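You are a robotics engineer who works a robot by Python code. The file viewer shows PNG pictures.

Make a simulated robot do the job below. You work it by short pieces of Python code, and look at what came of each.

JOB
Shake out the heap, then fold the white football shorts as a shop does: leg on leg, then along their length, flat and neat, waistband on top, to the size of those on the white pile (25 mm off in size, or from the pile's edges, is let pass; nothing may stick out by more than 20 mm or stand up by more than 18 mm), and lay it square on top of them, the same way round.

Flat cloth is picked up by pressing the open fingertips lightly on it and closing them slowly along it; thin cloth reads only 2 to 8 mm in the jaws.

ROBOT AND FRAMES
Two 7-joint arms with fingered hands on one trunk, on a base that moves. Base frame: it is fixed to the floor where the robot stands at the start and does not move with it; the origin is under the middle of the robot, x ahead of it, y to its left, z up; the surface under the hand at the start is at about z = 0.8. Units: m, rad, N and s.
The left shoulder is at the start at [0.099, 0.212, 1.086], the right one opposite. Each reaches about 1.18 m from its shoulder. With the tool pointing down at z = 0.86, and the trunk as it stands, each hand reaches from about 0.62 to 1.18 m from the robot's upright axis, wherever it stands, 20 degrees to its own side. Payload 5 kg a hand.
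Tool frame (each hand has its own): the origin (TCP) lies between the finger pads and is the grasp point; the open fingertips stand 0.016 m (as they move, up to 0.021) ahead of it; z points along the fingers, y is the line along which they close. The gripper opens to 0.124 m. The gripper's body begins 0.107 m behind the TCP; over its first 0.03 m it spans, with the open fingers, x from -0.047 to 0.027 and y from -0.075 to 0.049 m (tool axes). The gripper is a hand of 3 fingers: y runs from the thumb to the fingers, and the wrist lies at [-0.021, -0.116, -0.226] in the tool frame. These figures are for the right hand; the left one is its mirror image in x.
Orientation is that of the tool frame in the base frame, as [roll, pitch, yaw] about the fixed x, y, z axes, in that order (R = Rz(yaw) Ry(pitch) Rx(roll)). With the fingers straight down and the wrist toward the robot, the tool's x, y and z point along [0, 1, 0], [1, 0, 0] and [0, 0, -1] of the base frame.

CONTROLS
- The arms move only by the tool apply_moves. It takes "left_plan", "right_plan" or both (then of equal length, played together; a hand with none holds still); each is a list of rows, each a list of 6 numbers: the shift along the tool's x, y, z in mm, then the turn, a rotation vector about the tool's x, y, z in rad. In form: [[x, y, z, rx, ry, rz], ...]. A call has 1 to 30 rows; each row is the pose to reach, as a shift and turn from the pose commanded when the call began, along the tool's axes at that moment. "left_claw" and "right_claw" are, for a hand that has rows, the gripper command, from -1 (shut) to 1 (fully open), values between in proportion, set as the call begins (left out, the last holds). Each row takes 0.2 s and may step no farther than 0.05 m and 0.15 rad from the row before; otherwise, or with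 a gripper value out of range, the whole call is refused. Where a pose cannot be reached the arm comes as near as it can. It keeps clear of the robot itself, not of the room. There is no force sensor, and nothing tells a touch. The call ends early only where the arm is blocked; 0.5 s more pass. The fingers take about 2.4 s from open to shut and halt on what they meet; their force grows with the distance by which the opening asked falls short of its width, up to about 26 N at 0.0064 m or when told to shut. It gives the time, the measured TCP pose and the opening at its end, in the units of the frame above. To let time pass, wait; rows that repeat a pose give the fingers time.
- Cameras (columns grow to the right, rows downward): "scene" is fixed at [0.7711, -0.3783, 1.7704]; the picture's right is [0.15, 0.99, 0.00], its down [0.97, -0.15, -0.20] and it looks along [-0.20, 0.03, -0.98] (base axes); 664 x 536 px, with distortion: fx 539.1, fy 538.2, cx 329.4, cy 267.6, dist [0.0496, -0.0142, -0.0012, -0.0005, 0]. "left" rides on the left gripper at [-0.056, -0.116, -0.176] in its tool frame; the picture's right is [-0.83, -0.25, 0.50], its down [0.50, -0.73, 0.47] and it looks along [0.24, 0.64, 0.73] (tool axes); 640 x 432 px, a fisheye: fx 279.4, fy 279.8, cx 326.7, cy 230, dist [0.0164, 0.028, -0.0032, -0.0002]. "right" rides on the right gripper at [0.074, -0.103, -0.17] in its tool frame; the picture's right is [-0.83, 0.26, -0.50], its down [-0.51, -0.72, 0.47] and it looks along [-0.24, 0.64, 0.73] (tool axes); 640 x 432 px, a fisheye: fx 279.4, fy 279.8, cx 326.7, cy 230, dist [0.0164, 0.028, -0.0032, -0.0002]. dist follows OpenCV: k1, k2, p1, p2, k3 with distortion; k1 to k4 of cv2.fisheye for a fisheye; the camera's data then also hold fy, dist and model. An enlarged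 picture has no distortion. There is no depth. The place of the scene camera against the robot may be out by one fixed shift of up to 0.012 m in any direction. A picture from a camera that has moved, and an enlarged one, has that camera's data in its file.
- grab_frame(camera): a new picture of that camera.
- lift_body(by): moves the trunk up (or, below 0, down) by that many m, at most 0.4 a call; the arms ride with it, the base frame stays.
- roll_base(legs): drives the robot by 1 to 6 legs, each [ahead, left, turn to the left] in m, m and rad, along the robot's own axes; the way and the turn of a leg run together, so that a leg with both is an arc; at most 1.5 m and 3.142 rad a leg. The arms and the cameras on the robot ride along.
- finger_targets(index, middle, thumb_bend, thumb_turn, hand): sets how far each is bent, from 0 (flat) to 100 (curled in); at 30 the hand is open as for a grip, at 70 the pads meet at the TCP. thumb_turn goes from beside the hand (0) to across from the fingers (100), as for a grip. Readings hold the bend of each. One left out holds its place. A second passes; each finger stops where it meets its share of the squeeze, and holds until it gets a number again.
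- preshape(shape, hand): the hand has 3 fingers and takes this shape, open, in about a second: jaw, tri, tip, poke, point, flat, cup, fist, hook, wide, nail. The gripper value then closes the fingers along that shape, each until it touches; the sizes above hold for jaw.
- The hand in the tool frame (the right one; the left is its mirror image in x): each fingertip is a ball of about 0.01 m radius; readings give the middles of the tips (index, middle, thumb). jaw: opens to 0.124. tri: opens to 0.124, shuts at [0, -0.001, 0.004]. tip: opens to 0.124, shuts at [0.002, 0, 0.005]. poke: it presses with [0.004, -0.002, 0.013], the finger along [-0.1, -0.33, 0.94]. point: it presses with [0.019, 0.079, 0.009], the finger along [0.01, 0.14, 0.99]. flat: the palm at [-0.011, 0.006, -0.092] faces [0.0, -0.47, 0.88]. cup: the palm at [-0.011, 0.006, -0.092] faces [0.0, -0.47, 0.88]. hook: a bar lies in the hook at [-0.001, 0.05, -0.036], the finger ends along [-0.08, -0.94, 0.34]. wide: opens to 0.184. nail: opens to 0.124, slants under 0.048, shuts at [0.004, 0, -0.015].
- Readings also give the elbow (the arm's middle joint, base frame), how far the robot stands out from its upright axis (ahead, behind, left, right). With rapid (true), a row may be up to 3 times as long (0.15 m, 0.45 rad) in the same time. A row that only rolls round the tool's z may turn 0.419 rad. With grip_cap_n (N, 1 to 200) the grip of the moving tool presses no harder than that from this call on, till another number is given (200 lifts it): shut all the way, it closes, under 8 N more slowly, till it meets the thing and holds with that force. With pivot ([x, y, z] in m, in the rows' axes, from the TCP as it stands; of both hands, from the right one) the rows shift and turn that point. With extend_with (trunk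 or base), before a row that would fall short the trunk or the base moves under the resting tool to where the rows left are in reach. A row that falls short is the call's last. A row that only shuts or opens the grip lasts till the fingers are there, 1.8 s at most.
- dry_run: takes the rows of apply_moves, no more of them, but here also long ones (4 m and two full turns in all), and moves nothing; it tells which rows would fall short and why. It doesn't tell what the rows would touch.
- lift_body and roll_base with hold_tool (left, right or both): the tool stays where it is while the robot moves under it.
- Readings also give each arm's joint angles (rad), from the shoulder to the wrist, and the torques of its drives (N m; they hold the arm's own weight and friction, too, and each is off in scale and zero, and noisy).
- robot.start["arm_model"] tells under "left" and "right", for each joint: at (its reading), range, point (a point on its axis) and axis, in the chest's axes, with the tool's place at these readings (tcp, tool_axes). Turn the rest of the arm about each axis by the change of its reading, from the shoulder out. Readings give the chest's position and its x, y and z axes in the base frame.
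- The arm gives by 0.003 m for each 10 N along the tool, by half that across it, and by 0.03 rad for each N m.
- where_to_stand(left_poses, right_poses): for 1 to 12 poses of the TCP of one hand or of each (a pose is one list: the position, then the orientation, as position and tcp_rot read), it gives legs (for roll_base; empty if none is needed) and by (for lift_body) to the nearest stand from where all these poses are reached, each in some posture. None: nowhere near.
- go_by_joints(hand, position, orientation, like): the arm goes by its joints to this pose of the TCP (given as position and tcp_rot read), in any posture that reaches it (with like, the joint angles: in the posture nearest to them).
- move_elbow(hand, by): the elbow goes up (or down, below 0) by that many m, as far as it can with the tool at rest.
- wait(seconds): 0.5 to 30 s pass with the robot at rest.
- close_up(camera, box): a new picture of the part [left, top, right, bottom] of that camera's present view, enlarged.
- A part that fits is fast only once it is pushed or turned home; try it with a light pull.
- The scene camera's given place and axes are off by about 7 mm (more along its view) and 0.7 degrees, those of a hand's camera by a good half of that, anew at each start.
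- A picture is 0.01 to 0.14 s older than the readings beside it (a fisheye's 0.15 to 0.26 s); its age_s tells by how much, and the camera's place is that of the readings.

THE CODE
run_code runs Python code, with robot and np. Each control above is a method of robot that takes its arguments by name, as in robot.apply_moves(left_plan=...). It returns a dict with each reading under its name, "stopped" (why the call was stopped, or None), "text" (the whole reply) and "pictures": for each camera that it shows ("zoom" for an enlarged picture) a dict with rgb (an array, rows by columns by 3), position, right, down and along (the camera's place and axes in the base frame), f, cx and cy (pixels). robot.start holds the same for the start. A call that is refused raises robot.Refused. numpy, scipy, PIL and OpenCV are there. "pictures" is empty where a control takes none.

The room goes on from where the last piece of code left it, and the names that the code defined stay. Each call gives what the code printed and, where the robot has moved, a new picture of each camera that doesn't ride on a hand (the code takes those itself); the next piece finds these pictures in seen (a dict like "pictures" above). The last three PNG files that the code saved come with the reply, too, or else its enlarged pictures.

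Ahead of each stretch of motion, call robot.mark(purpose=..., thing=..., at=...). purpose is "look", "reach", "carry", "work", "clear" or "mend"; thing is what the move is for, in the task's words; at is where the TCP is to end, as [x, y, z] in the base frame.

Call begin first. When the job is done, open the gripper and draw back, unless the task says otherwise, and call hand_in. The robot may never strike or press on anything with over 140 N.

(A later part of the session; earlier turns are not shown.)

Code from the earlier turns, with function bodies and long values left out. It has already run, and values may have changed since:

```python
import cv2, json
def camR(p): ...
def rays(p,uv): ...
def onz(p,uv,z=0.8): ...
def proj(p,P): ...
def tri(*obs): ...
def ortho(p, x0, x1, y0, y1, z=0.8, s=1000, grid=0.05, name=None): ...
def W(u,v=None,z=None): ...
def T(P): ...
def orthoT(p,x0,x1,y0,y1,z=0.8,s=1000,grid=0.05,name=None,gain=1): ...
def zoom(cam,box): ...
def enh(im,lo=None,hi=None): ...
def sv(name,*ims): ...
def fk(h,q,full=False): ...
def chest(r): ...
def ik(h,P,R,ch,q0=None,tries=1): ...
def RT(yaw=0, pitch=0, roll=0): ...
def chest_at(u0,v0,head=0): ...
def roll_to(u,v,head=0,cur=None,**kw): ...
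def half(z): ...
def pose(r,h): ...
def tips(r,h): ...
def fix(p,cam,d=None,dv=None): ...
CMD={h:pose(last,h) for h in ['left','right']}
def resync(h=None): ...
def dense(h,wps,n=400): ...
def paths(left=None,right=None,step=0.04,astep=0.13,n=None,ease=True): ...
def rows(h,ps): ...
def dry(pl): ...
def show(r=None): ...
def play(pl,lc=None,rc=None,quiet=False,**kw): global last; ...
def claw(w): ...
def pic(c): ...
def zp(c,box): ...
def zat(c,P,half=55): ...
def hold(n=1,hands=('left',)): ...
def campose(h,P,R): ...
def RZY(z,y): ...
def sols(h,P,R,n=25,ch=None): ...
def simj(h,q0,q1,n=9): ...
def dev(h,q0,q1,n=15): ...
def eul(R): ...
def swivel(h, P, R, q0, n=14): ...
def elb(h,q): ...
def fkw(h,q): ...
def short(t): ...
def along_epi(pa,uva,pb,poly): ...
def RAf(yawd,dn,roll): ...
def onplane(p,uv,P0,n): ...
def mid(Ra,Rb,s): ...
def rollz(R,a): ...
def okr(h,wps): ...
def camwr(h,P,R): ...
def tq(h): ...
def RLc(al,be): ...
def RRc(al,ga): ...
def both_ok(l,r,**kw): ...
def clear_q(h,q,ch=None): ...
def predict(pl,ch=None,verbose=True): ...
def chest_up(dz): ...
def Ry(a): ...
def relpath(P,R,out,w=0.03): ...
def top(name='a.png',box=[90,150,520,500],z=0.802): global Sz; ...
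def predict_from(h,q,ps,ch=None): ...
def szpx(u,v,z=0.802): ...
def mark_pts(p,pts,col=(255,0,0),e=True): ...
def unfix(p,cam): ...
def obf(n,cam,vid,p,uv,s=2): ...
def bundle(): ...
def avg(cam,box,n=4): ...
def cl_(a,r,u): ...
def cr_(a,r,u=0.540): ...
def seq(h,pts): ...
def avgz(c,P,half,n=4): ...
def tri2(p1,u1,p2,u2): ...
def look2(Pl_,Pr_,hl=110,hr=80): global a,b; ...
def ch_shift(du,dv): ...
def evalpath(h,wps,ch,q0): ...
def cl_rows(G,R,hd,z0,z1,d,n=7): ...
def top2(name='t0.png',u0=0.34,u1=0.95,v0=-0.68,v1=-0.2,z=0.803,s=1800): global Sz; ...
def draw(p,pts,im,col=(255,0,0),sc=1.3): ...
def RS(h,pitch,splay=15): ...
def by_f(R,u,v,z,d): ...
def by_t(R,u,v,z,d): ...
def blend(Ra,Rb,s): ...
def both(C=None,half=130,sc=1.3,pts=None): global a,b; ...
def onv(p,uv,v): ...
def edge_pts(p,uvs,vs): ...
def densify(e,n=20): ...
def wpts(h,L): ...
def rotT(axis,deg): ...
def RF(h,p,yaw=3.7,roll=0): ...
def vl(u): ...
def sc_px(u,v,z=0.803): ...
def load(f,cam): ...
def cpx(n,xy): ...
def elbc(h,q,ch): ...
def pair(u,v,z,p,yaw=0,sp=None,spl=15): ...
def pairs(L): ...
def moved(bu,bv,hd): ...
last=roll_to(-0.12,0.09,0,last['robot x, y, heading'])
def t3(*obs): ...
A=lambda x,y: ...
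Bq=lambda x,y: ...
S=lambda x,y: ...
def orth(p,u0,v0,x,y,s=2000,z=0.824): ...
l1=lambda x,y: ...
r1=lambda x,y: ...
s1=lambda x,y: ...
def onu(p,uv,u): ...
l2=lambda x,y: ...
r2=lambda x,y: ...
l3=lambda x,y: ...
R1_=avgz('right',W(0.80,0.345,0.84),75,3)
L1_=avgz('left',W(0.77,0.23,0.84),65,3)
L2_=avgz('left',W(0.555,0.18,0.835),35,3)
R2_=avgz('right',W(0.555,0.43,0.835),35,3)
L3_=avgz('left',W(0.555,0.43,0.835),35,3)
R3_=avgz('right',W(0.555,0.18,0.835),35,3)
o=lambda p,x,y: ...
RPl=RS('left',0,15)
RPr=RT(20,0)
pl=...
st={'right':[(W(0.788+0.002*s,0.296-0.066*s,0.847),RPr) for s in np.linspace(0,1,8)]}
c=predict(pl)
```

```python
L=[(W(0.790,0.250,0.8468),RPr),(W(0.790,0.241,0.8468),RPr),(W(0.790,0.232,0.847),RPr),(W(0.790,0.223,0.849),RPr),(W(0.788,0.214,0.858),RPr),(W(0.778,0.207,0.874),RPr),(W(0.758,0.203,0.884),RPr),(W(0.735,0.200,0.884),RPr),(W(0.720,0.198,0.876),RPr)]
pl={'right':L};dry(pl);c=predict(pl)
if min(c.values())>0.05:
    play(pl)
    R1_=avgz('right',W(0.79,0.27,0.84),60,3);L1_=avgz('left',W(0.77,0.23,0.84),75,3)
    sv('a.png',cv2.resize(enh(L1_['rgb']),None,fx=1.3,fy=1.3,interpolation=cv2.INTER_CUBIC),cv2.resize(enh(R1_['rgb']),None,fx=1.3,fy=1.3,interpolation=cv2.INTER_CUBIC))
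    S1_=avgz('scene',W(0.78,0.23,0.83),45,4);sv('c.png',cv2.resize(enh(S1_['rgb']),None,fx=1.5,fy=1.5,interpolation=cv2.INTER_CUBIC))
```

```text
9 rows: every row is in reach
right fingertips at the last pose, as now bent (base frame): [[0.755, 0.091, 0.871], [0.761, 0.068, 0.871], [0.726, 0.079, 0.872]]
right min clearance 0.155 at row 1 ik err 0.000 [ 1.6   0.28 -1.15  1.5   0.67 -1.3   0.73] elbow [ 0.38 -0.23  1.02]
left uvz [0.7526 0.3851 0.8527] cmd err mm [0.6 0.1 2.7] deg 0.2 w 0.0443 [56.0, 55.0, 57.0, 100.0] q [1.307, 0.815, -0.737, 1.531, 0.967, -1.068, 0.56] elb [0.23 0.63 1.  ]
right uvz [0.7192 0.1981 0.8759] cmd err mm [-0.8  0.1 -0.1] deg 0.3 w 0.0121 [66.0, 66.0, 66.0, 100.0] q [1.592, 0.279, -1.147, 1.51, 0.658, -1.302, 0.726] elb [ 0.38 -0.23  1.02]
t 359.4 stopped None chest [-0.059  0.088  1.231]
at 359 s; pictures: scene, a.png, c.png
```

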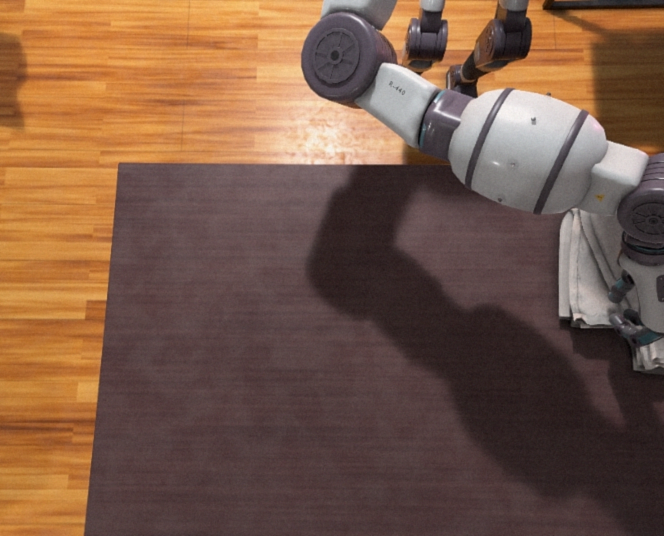

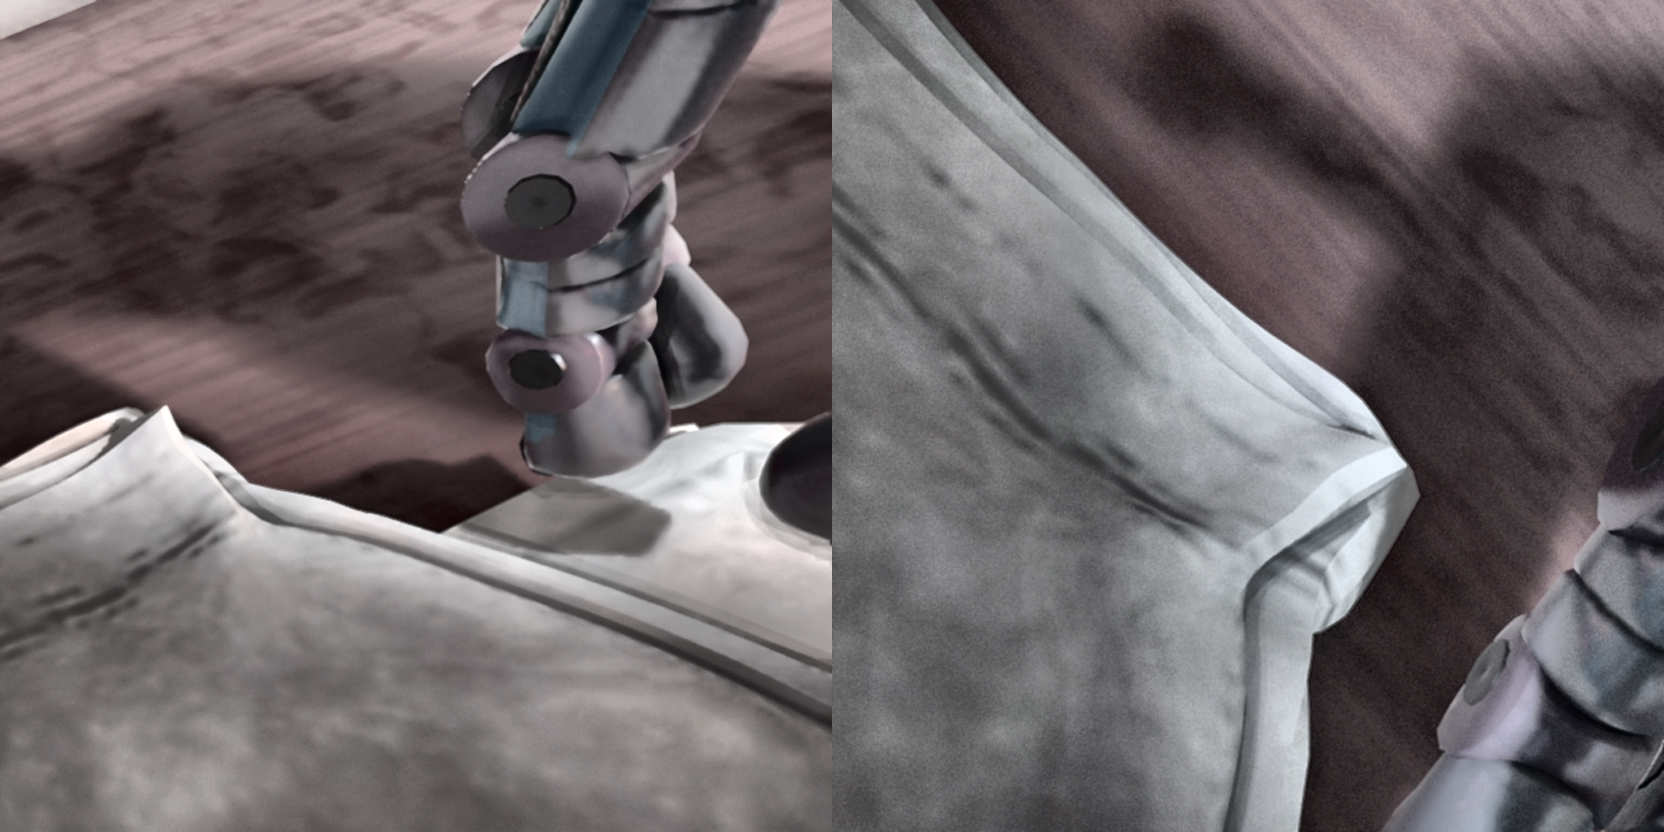

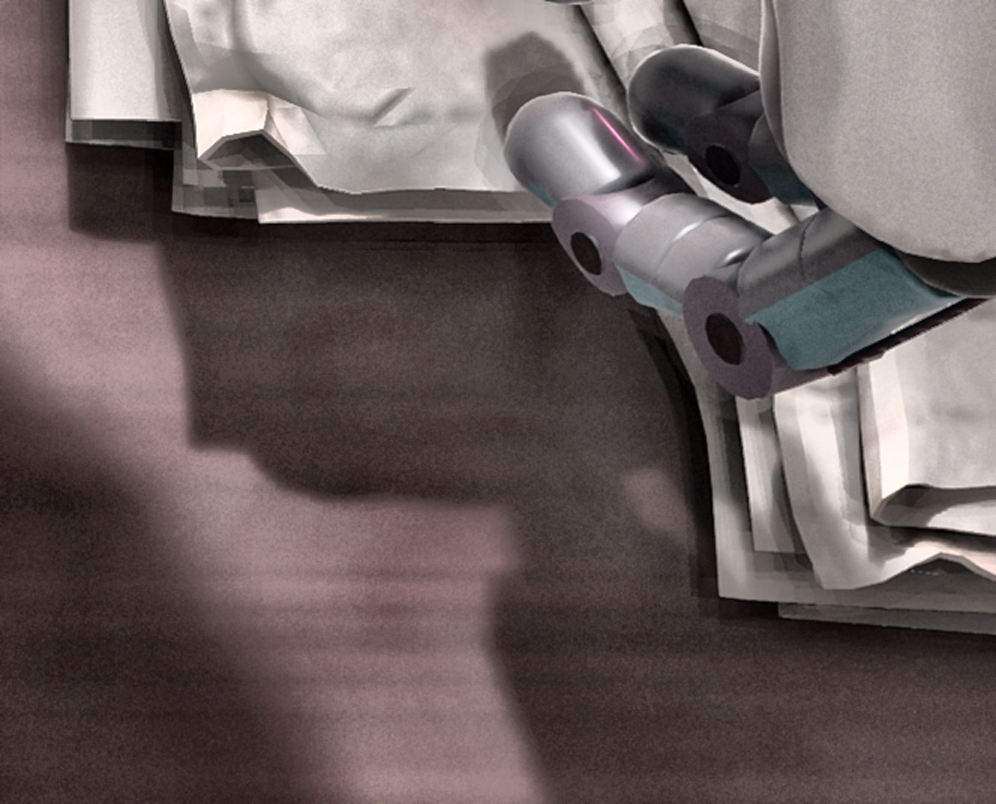

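```python
s1=lambda x,y:(S1_,np.array([x,y])/1.5)
for r in [(1389,441),(1396,448),(1403,462)]: print('corner',r,t3(o(L1_,166,406),o(R1_,*r)))
print('ridge',t3(o(L1_,125,409),o(R1_,1355,392)))
print('seam end',t3(o(L1_,243,510),o(R1_,1248,580)))
print('corner L+S',t3(o(L1_,166,406),s1(885,487)),t3(o(L1_,166,406),s1(870,515)))
print('ridge L+S',t3(o(L1_,125,409),s1(940,540)))
```

```text
corner (1389, 441) (array([0.7968, 0.2546, 0.8522]), array([1.2, 1.2]))
corner (1396, 448) (array([0.7984, 0.2533, 0.8507]), array([1.4, 1.4]))
corner (1403, 462) (array([0.801 , 0.2513, 0.8479]), array([1.4, 1.4]))
ridge (array([0.8006, 0.2633, 0.8517]), array([0.5, 0.5]))
seam end (array([0.7652, 0.2532, 0.8423]), array([1.4, 1.4]))
corner L+S (array([0.7952, 0.2586, 0.8551]), array([2.6, 2.6])) (array([0.7993, 0.2565, 0.8518]), array([3.6, 3.6]))
ridge L+S (array([0.803 , 0.2667, 0.8536]), array([4.7, 4.7]))
at 359 s; pictures: none, as the robot has not moved
```

```python
L=[(W(0.716,0.197,0.862),RPr),(W(0.715,0.195,0.850),RPr)]+[(W(0.715+0.001*s,0.190-0.058*s,0.8462),RPr) for s in np.linspace(0,1,8)]+[(W(0.716,0.123,0.848),RPr),(W(0.716,0.113,0.858),RPr),(W(0.712,0.103,0.876),RPr),(W(0.705,0.095,0.895),RPr)]
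pl={'right':L};dry(pl);c=predict(pl)
if min(c.values())>0.05:
    robot.mark(purpose='work',thing='folded white football shorts (hem)',at=W(0.716,0.132,0.846).tolist())
    play(pl)
    R1_=avgz('right',W(0.755,0.21,0.84),65,3);L1_=avgz('left',W(0.75,0.20,0.84),70,3)
    sv('a.png',cv2.resize(enh(L1_['rgb']),None,fx=1.3,fy=1.3,interpolation=cv2.INTER_CUBIC),cv2.resize(enh(R1_['rgb']),None,fx=1.3,fy=1.3,interpolation=cv2.INTER_CUBIC))
    S1_=avgz('scene',W(0.78,0.23,0.83),45,4);sv('c.png',cv2.resize(enh(S1_['rgb']),None,fx=1.5,fy=1.5,interpolation=cv2.INTER_CUBIC))
```

```text
14 rows: every row is in reach
right fingertips at the last pose, as now bent (base frame): [[0.725, -0.008, 0.89], [0.729, -0.032, 0.89], [0.694, -0.022, 0.891]]
right min clearance 0.150 at row 3 ik err 0.000 [ 1.57  0.47 -1.1   1.67  0.74 -1.31  0.68] elbow [ 0.35 -0.32  1.03]
left uvz [0.7528 0.3852 0.8515] cmd err mm [0.8 0.2 1.5] deg 0.4 w 0.0381 [58.0, 59.0, 57.0, 100.0] q [1.304, 0.815, -0.737, 1.531, 0.965, -1.063, 0.559] elb [0.23 0.63 1.  ]
right uvz [0.7039 0.0955 0.8959] cmd err mm [-1.1  0.5  0.9] deg 0.3 w 0.0124 [66.0, 66.0, 66.0, 100.0] q [1.569, 0.475, -1.094, 1.669, 0.74, -1.312, 0.675] elb [ 0.35 -0.32  1.03]
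t 363.4 stopped None chest [-0.058  0.088  1.232]
at 363 s; pictures: scene, a.png, c.png
```

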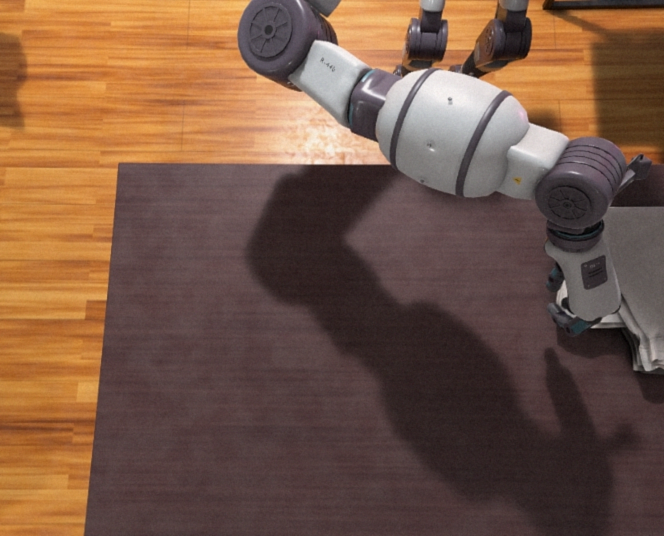

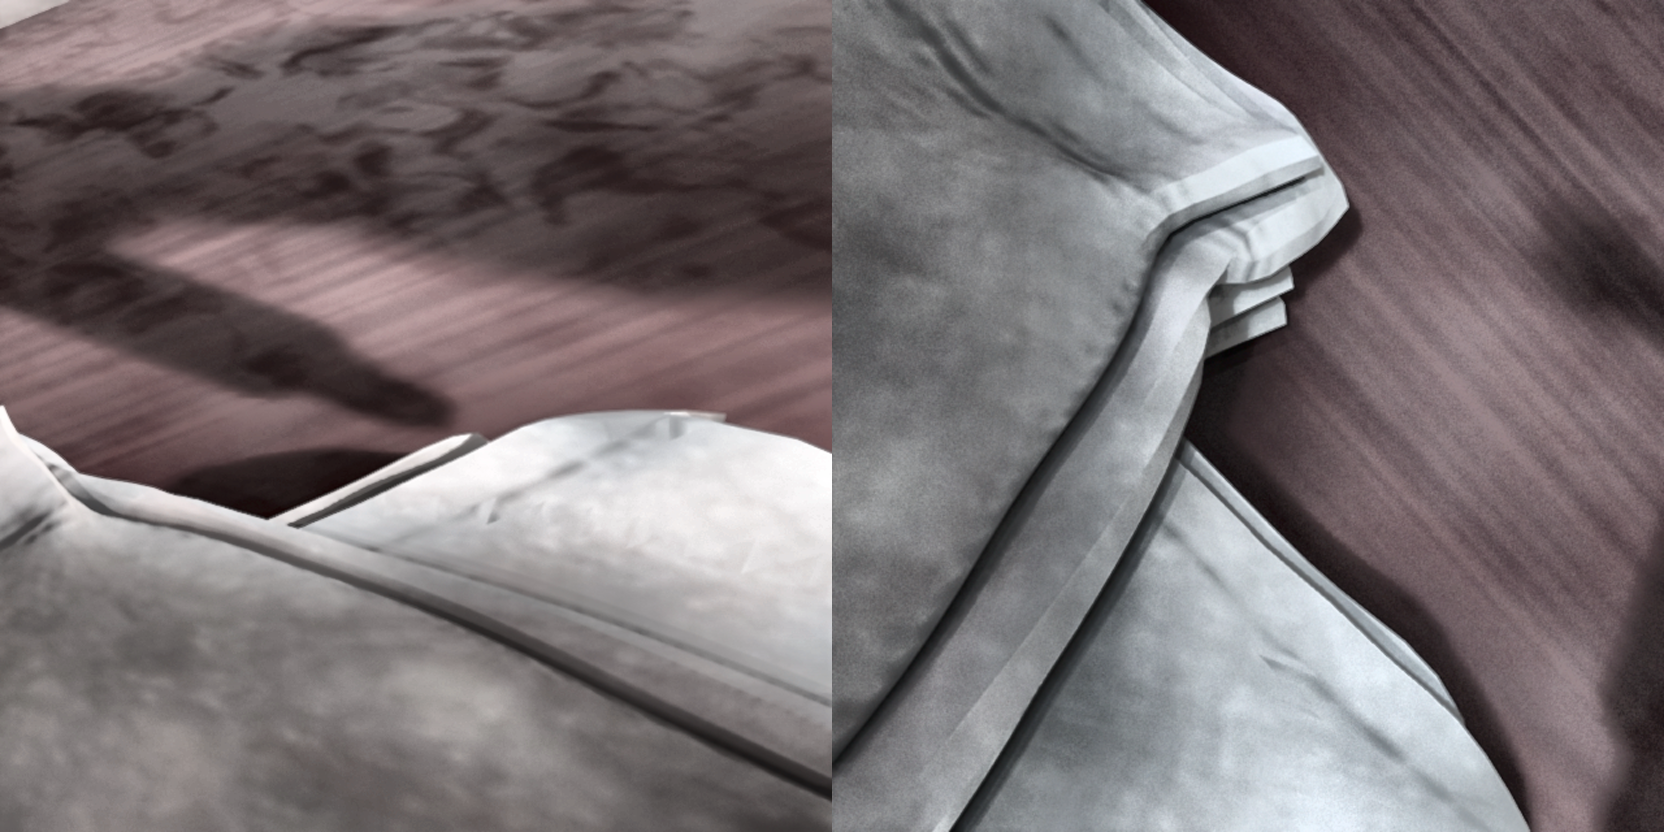

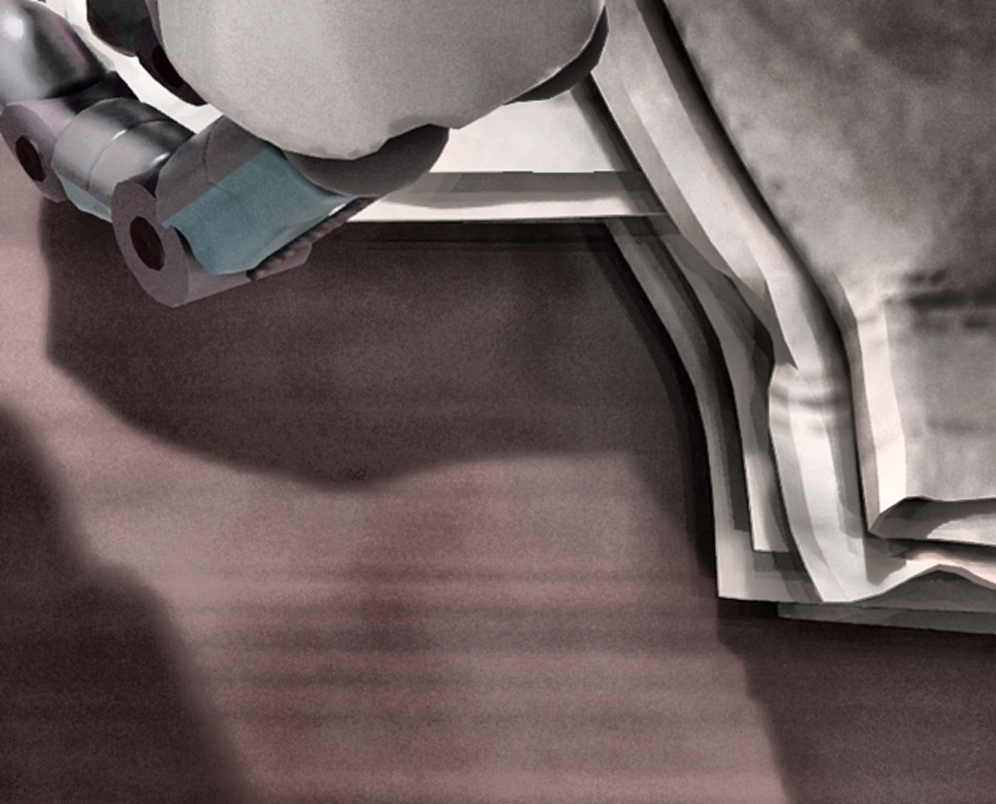

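```python
R1_=avgz('right',W(0.68,0.16,0.835),120,3);L1_=avgz('left',W(0.68,0.15,0.835),70,3)
sv('a.png',cv2.resize(enh(L1_['rgb']),None,fx=1.3,fy=1.3,interpolation=cv2.INTER_CUBIC),cv2.resize(enh(R1_['rgb']),None,fx=1.3,fy=1.3,interpolation=cv2.INTER_CUBIC))
sv('c.png',enh(orthoT(L1_,0.56,0.82,0.08,0.30,z=0.835,s=3000,grid=0.02)),enh(orthoT(R1_,0.56,0.82,0.08,0.30,z=0.835,s=3000,grid=0.02)))
tq('left')
```

```text
[32.39, 14.1, 16.61, 9.17, -0.56, 0.77, -0.26] [[-0.009, 0.028, 0.0055], [0.0153, 0.028, 0.0047], [0.0001, -0.0285, 0.0025]] [58.0, 59.0, 57.0, 100.0] [0.7528 0.3852 0.8515]
at 363 s; pictures: a.png, c.png
```

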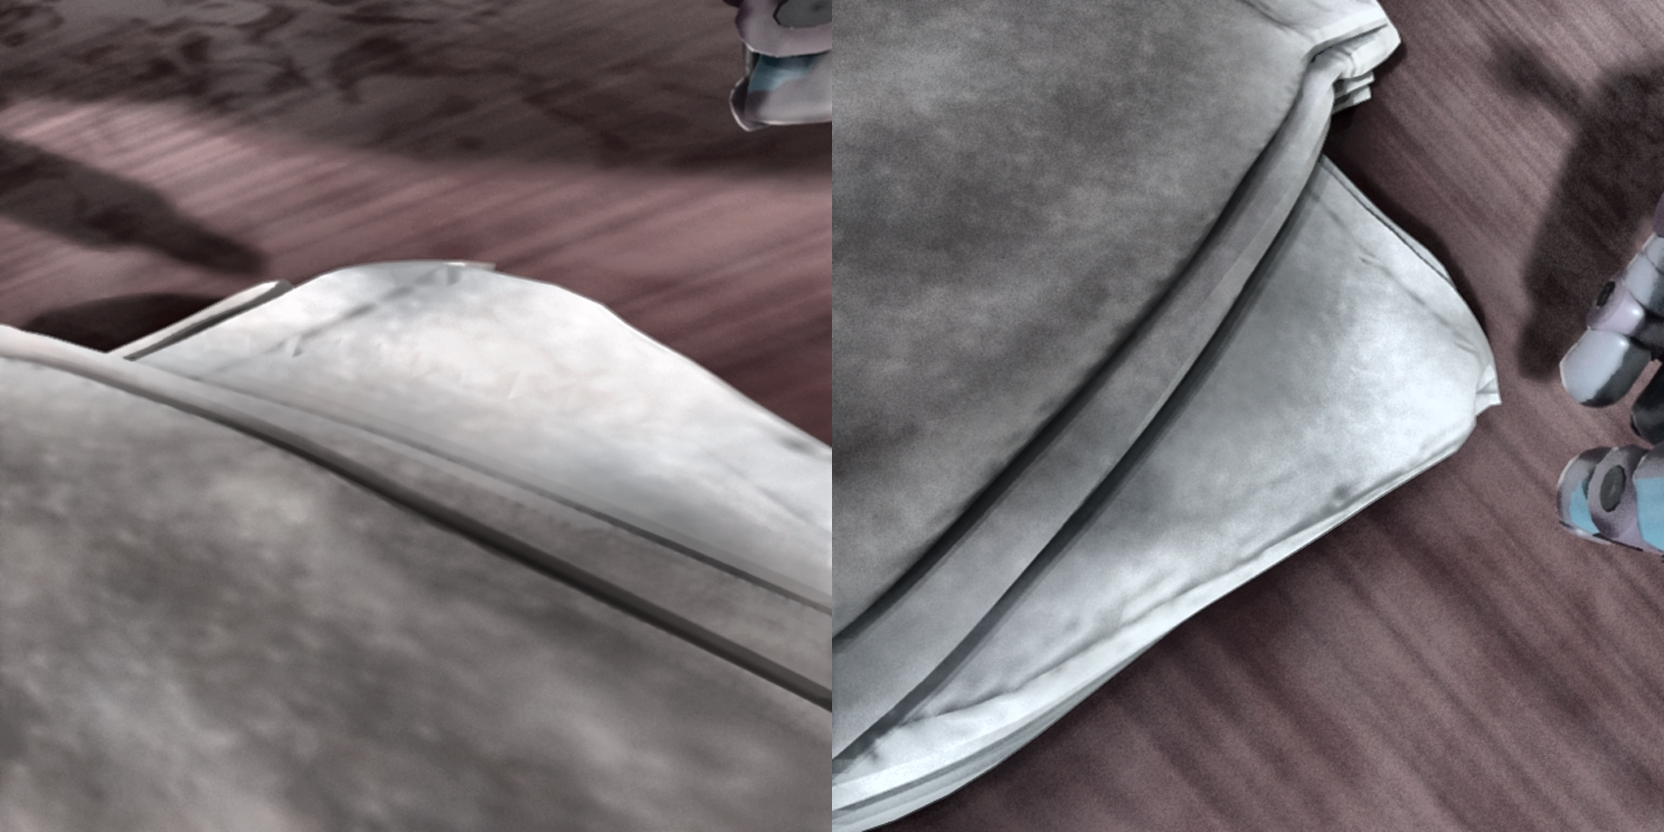

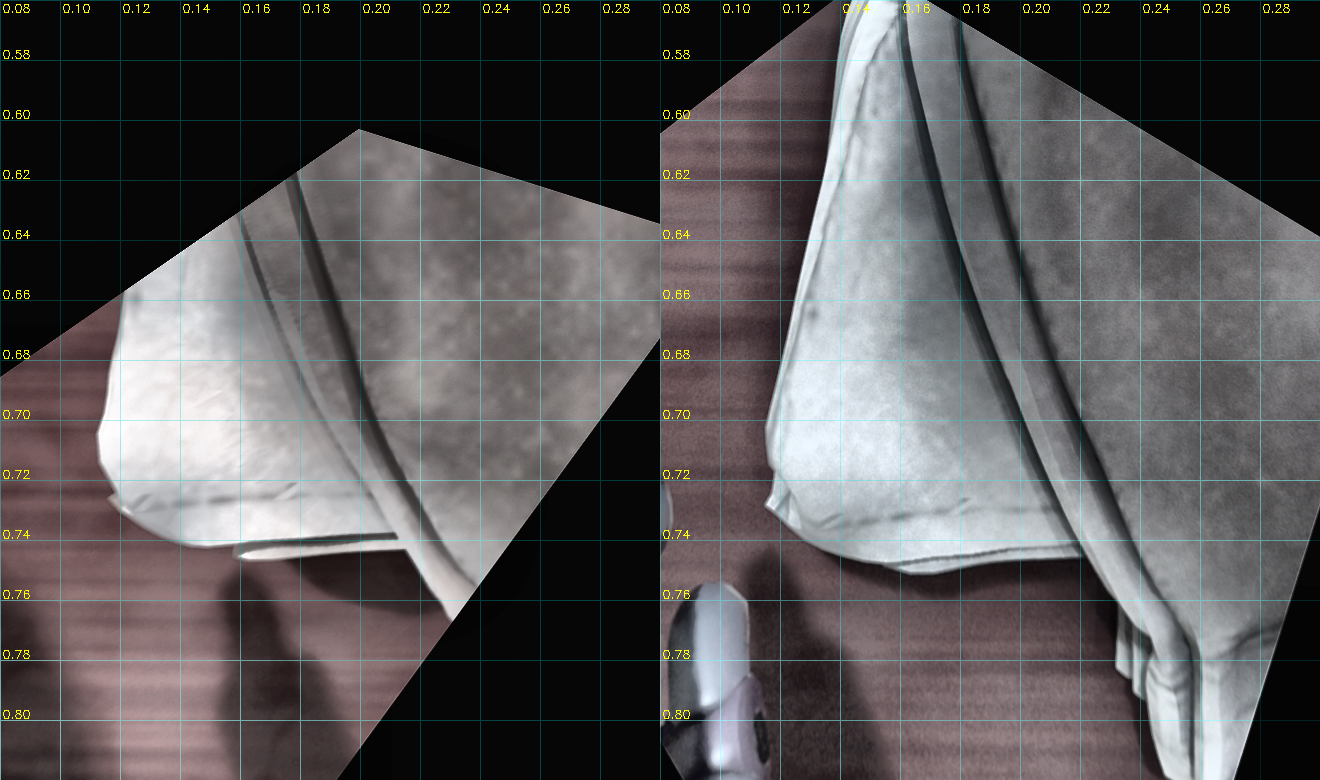

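```python
P0,R0=CMD['left'];tf=np.array([0.004,0.028,0.005]);F0=P0+R0@tf
def about(R): return (F0-R@tf,R)
pl=paths(right=[(W(0.712,0.14,0.89),RPr),(W(0.714,0.166,0.872),RPr),(W(0.714,0.167,0.8478),RPr)],step=0.016)
N=len(pl['right']);pl['left']=[about(RS('left',-11*min(1,(i+1)/4),15)) for i in range(N)]
st={'right':[(W(0.714+0.002*s,0.167+0.022*s,0.8475),RPr) for s in np.linspace(0.2,1,5)]}
dry(pl);c=predict(pl)
def lookR():
    global R1_,L1_
    R1_=avgz('right',W(0.70,0.18,0.835),120,2);L1_=avgz('left',W(0.70,0.20,0.835),100,2)
    sv('a.png',cv2.resize(enh(L1_['rgb']),None,fx=1.3,fy=1.3,interpolation=cv2.INTER_CUBIC),cv2.resize(enh(R1_['rgb']),None,fx=1.3,fy=1.3,interpolation=cv2.INTER_CUBIC))
    sv('c.png',enh(orthoT(L1_,0.56,0.82,0.08,0.32,z=0.835,s=3000,grid=0.02)),enh(orthoT(R1_,0.56,0.82,0.08,0.32,z=0.835,s=3000,grid=0.02)))
if min(c.values())>0.05:
    robot.mark(purpose='mend',thing='folded white football shorts (hem)',at=st['right'][-1][0].tolist())
    play(pl,quiet=True);play(st);tq('left');tq('right');lookR()
```

```text
9 rows: every row is in reach
left fingertips at the last pose, as now bent (base frame): [[0.83, 0.245, 0.848], [0.833, 0.268, 0.843], [0.777, 0.263, 0.858]]
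right fingertips at the last pose, as now bent (base frame): [[0.744, 0.062, 0.843], [0.75, 0.038, 0.843], [0.714, 0.048, 0.845]]
right min clearance 0.152 at row 9 ik err 0.000 [ 1.55  0.34 -1.15  1.54  0.65 -1.27  0.72] elbow [ 0.37 -0.25  1.01]
left min clearance 0.150 at row 1 ik err 0.000 [ 1.41  0.75 -0.77  1.4   1.07 -1.25  0.51] elbow [0.27 0.61 1.02]
left uvz [0.7546 0.3856 0.857 ] cmd err mm [1.  0.6 1.8] deg 0.3 w 0.0462 [56.0, 55.0, 55.0, 100.0] q [1.415, 0.759, -0.784, 1.4, 1.068, -1.248, 0.522] elb [0.27 0.61 1.02]
right uvz [0.7159 0.1897 0.8481] cmd err mm [-0.1  0.7  0.6] deg 0.2 w 0.0124 [66.0, 66.0, 66.0, 100.0] q [1.56, 0.297, -1.162, 1.51, 0.642, -1.269, 0.73] elb [ 0.37 -0.24  1.01]
t 367.7 stopped None chest [-0.058  0.088  1.232]
[35.34, 11.04, 16.2, 9.21, -0.38, 0.75, -0.22] [[-0.0098, 0.0316, 0.0049], [0.0147, 0.0324, 0.0051], [0.0006, -0.0329, 0.0029]] [56.0, 55.0, 55.0, 100.0] [0.7546 0.3856 0.857 ]
[44.42, -2.18, 15.8, 6.59, -0.48, 0.94, 0.41] [[0.0086, 0.016, 0.0045], [-0.0163, 0.016, 0.0046], [-0.0005, -0.0165, 0.0029]] [66.0, 66.0, 66.0, 100.0] [0.7159 0.1897 0.8481]
at 368 s; pictures: scene, a.png, c.png
```

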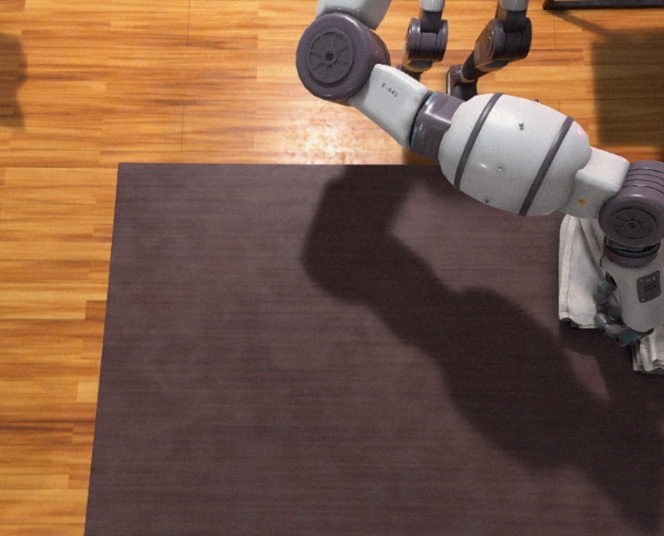

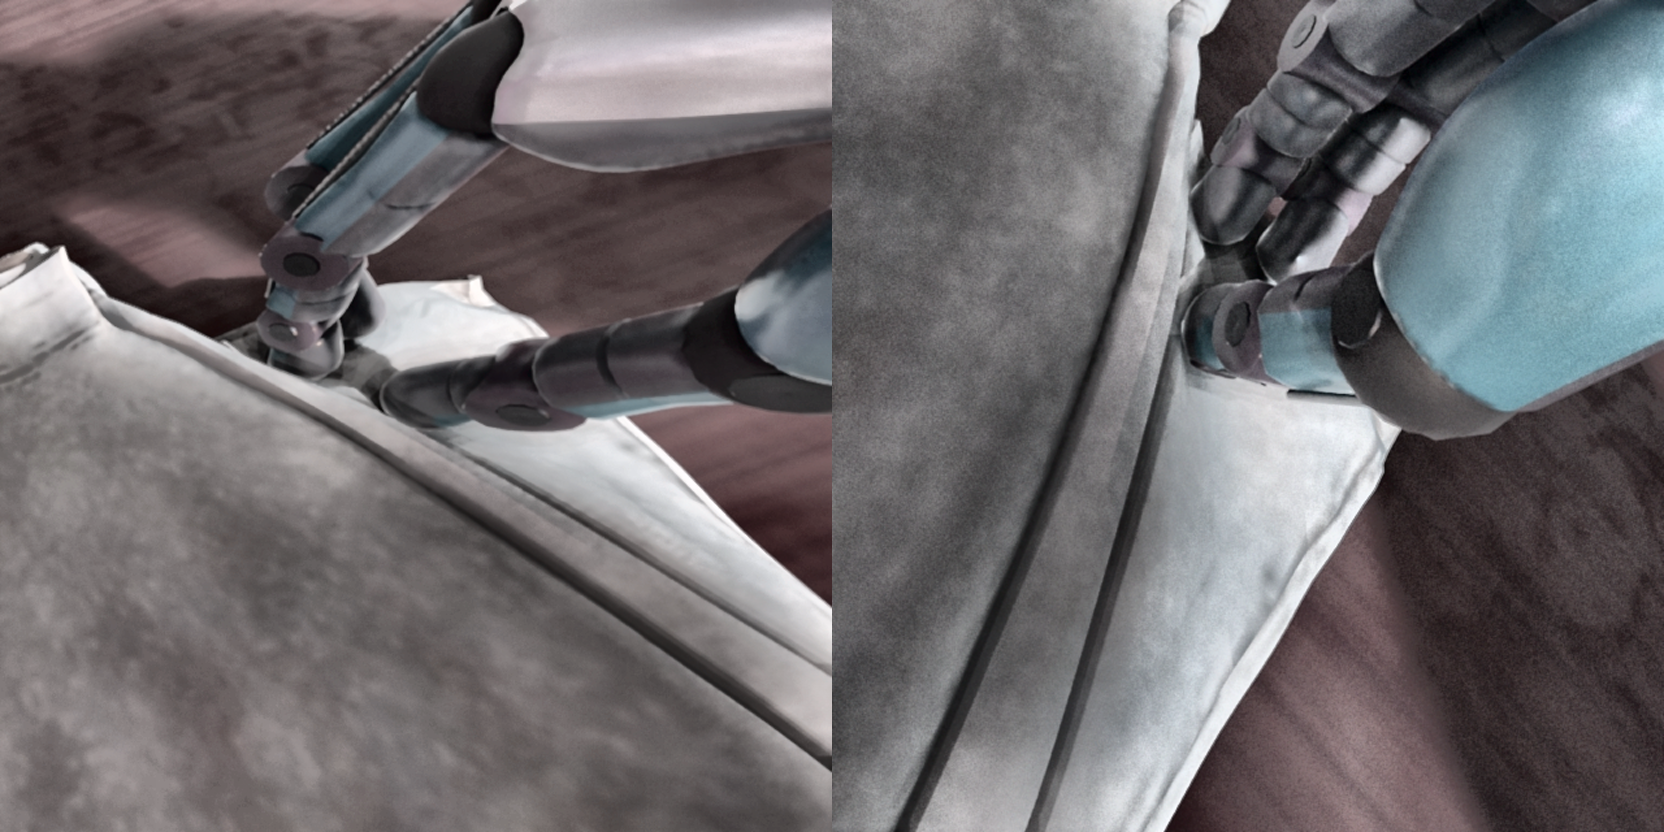

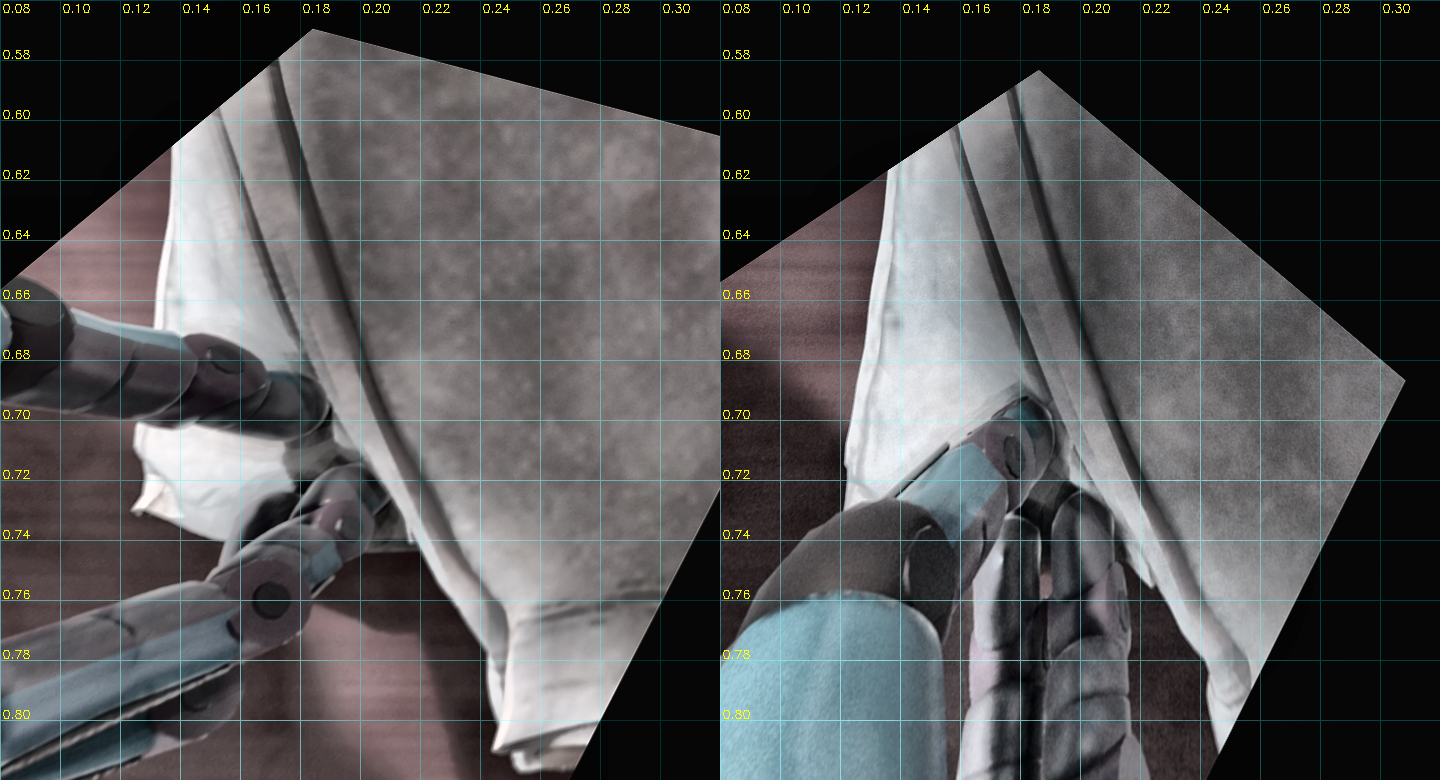

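```python
pl=paths(right=[(W(0.716,0.188,0.868),RPr),(W(0.705,0.15,0.895),RPr),(W(0.67,0.085,0.905),RT(24,0))],step=0.025)
dry(pl);c=predict(pl)
if min(c.values())>0.05:
    play(pl);lookR()
    S1_=avgz('scene',W(0.75,0.2,0.83),60,4);sv('d.png',cv2.resize(enh(S1_['rgb']),None,fx=1.5,fy=1.5,interpolation=cv2.INTER_CUBIC))
```

```text
8 rows: every row is in reach
right fingertips at the last pose, as now bent (base frame): [[0.688, -0.01, 0.9], [0.694, -0.034, 0.9], [0.658, -0.027, 0.902]]
right min clearance 0.157 at row 1 ik err 0.000 [ 1.55  0.53 -1.08  1.77  0.78 -1.32  0.64] elbow [ 0.34 -0.34  1.02]
left uvz [0.7543 0.3853 0.8573] cmd err mm [0.6 0.3 2.1] deg 0.3 w 0.0465 [56.0, 55.0, 55.0, 100.0] q [1.415, 0.759, -0.784, 1.4, 1.07, -1.248, 0.522] elb [0.27 0.61 1.02]
right uvz [0.669  0.0851 0.9058] cmd err mm [-1.   0.1  0.8] deg 0.1 w 0.0124 [66.0, 66.0, 66.0, 100.0] q [1.56, 0.536, -1.093, 1.775, 0.787, -1.316, 0.653] elb [ 0.34 -0.34  1.03]
t 369.7 stopped None chest [-0.059  0.087  1.232]
at 370 s; pictures: scene, a.png, c.png, d.png
```

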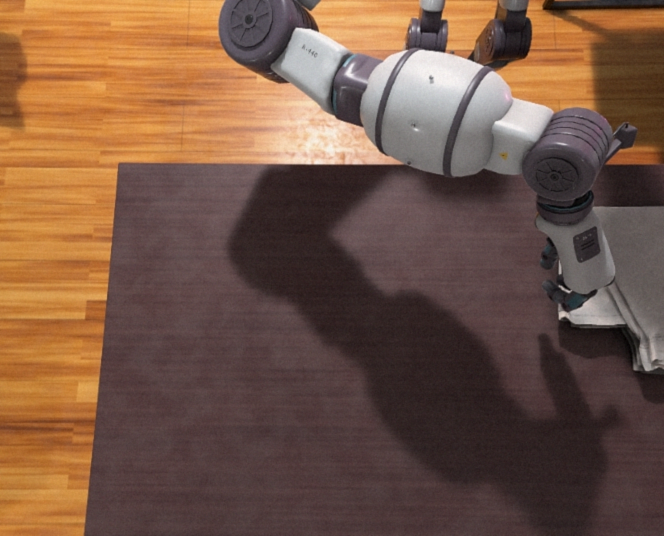

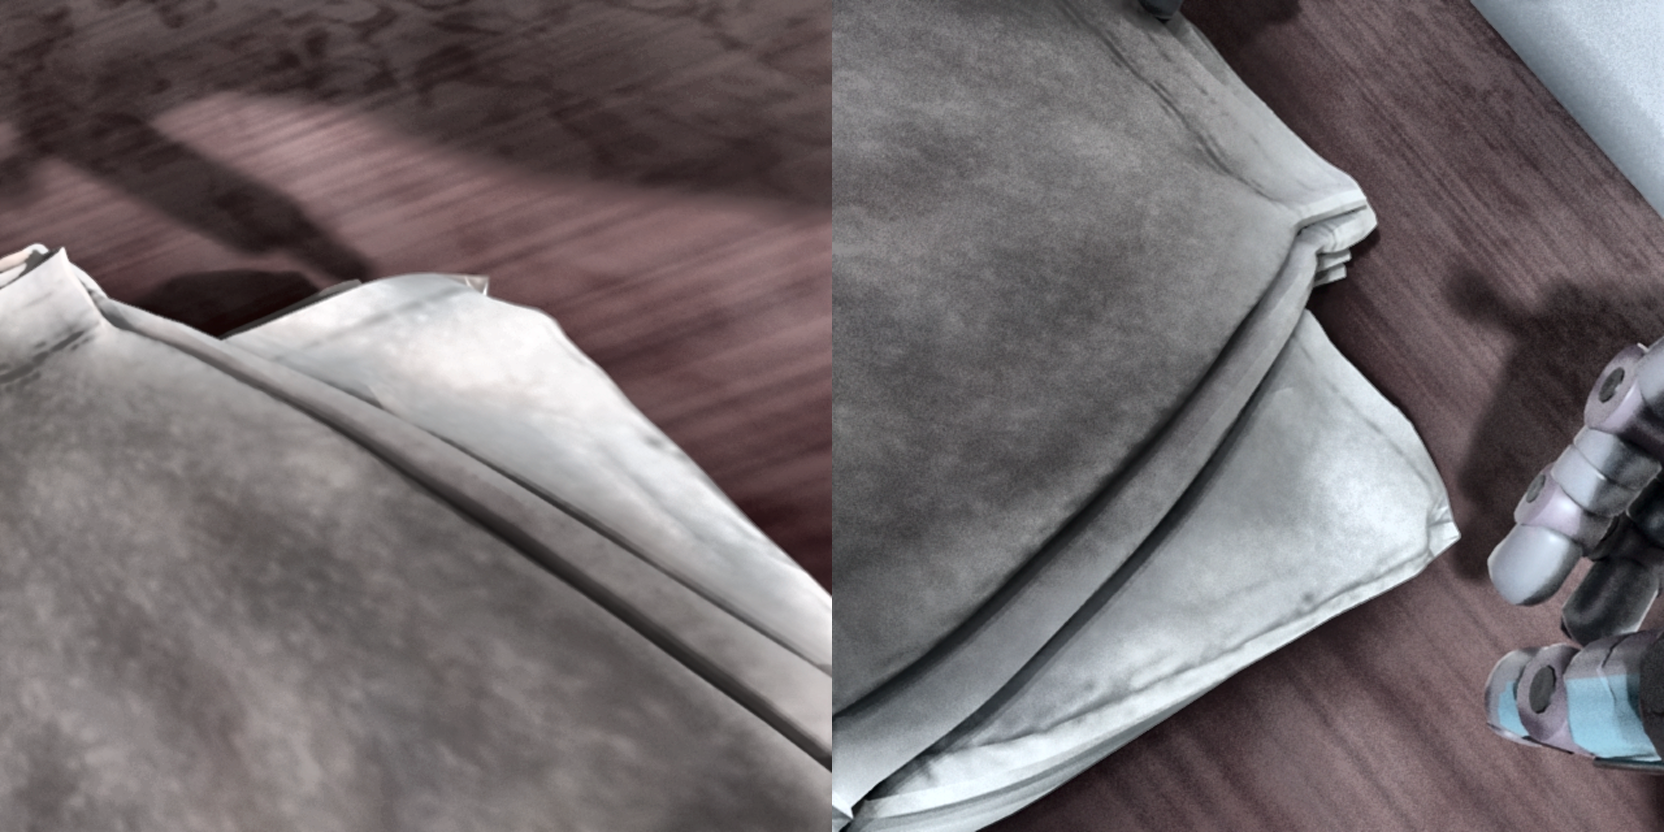

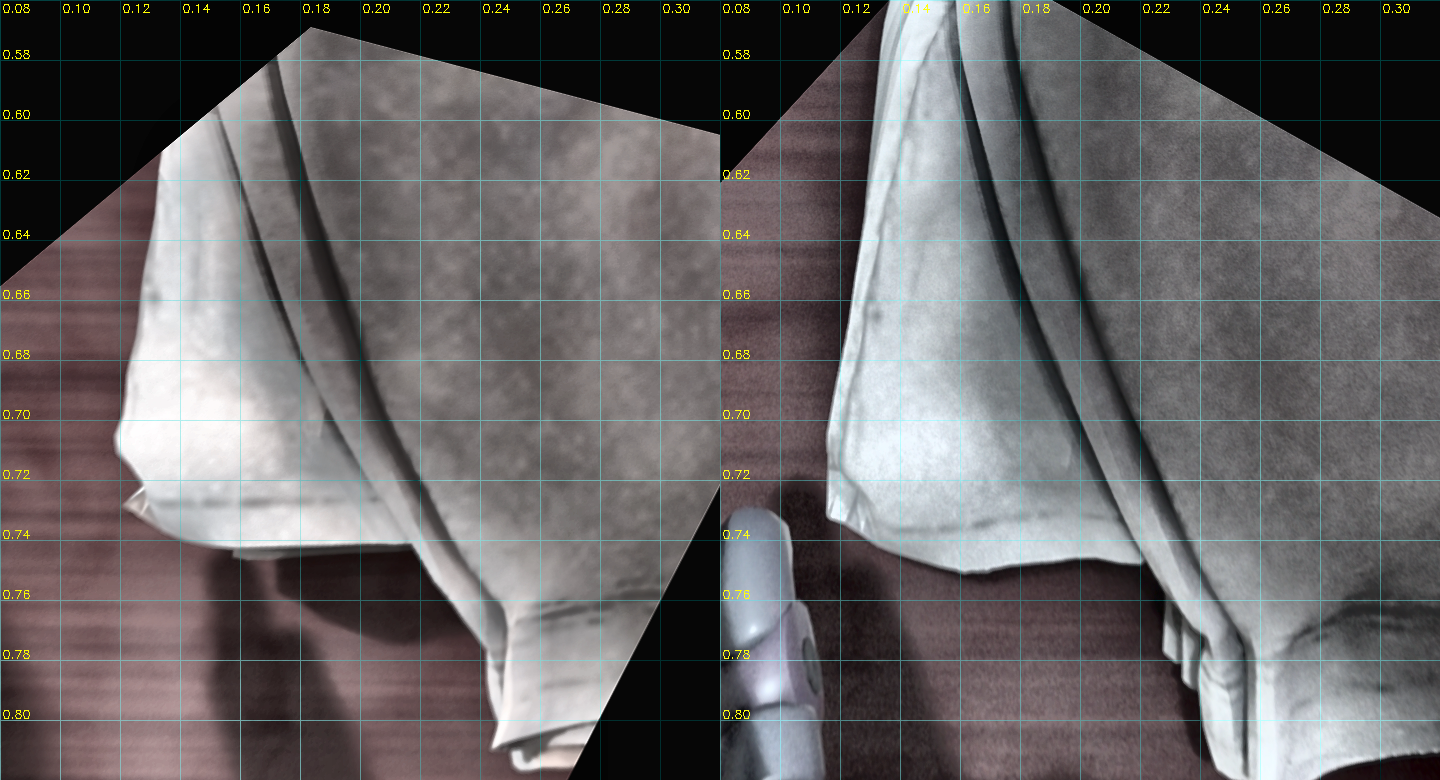

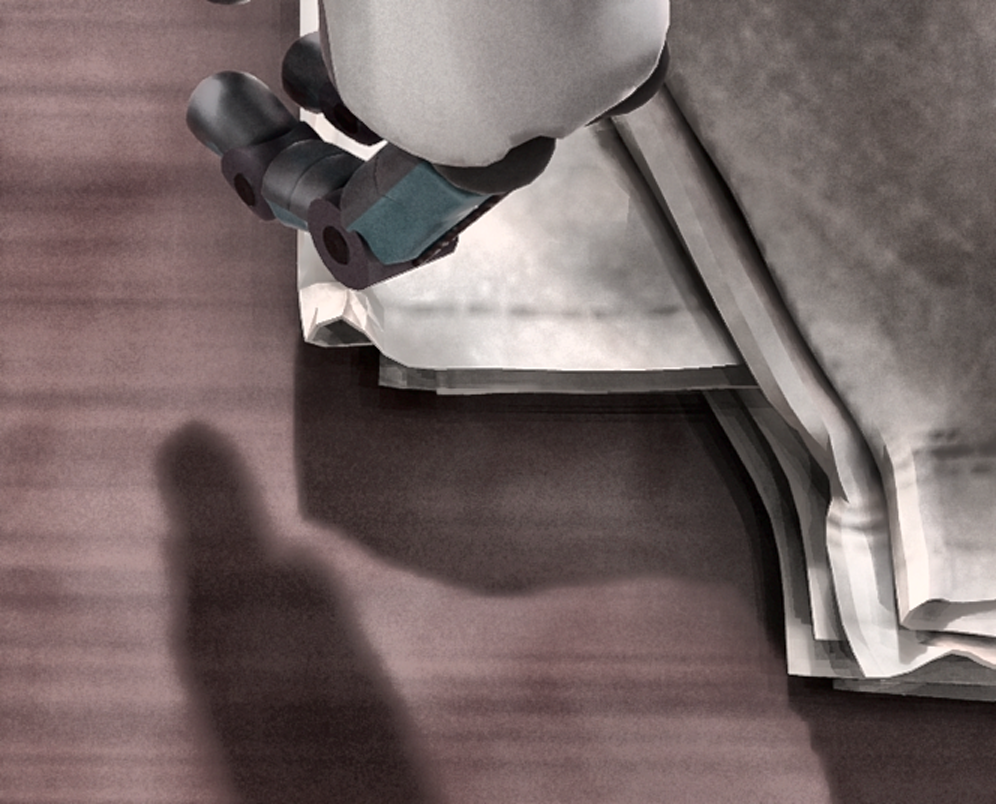

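```python
P0=T(CMD['left'][0])
pl=paths(left=[(W(P0[0],P0[1],0.885),RS('left',-10,15)),(W(0.68,0.385,0.97),RS('left',-6,12)),(W(0.58,0.38,1.01),RS('left',-3,10))],
         right=[(W(0.665,0.085,0.925),RT(23,0)),(W(0.63,0.10,0.98),RT(20,-2)),(W(0.58,0.12,1.01),RT(15,-3))],step=0.035)
dry(pl);c=predict(pl)
if min(c.values())>0.05:
    robot.mark(purpose='clear',thing='folded white football shorts',at=W(0.58,0.38,1.01).tolist())
    play(pl,lc=1,rc=1)
    Lp=avgz('left',W(0.68,0.29,0.835),125,3);Rp=avgz('right',W(0.68,0.29,0.835),125,3)
    sv('a.png',cv2.resize(enh(Lp['rgb']),None,fx=1.3,fy=1.3,interpolation=cv2.INTER_CUBIC),cv2.resize(enh(Rp['rgb']),None,fx=1.3,fy=1.3,interpolation=cv2.INTER_CUBIC))
    sv('c.png',enh(orthoT(Lp,0.50,0.86,0.10,0.49,z=0.835,s=2100,grid=0.02)),enh(orthoT(Rp,0.50,0.86,0.10,0.49,z=0.835,s=2100,grid=0.02)))
    Sz=avgz('scene',W(0.69,0.2,0.83),105,3);sv('d.png',cv2.resize(enh(Sz['rgb']),None,fx=1.4,fy=1.4,interpolation=cv2.INTER_CUBIC),enh(orthoT(Sz,0.52,0.86,0.10,0.33,z=0.835,s=2200,grid=0.02)))
```

```text
10 rows: every row is in reach
left fingertips at the last pose, as now bent (base frame): [[0.663, 0.267, 1.005], [0.667, 0.291, 1.001], [0.6, 0.287, 1.009]]
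right fingertips at the last pose, as now bent (base frame): [[0.606, 0.036, 1.005], [0.608, 0.012, 1.005], [0.574, 0.024, 1.008]]
left min clearance 0.177 at row 1 ik err 0.000 [ 1.35  1.1  -0.67  2.06  1.09 -1.39  0.83] elbow [0.16 0.71 1.09]
right min clearance 0.187 at row 1 ik err 0.000 [ 1.67  0.48 -1.06  1.99  0.83 -1.68  0.96] elbow [ 0.37 -0.32  1.07]
left uvz [0.5797 0.38   1.0107] cmd err mm [-0.3  0.   0.7] deg 0.1 w 0.1193 [30.0, 30.0, 33.0, 97.0] q [1.342, 1.093, -0.649, 2.065, 1.089, -1.4, 0.829] elb [0.16 0.71 1.08]
right uvz [0.5798 0.1209 1.0104] cmd err mm [-0.2  0.9  0.4] deg 0.2 w 0.1187 [30.0, 30.0, 11.0, 98.0] q [1.665, 0.473, -1.052, 1.986, 0.826, -1.686, 0.956] elb [ 0.37 -0.32  1.07]
t 372.1 stopped None chest [-0.058  0.088  1.231]
at 372 s; pictures: scene, a.png, c.png, d.png
```

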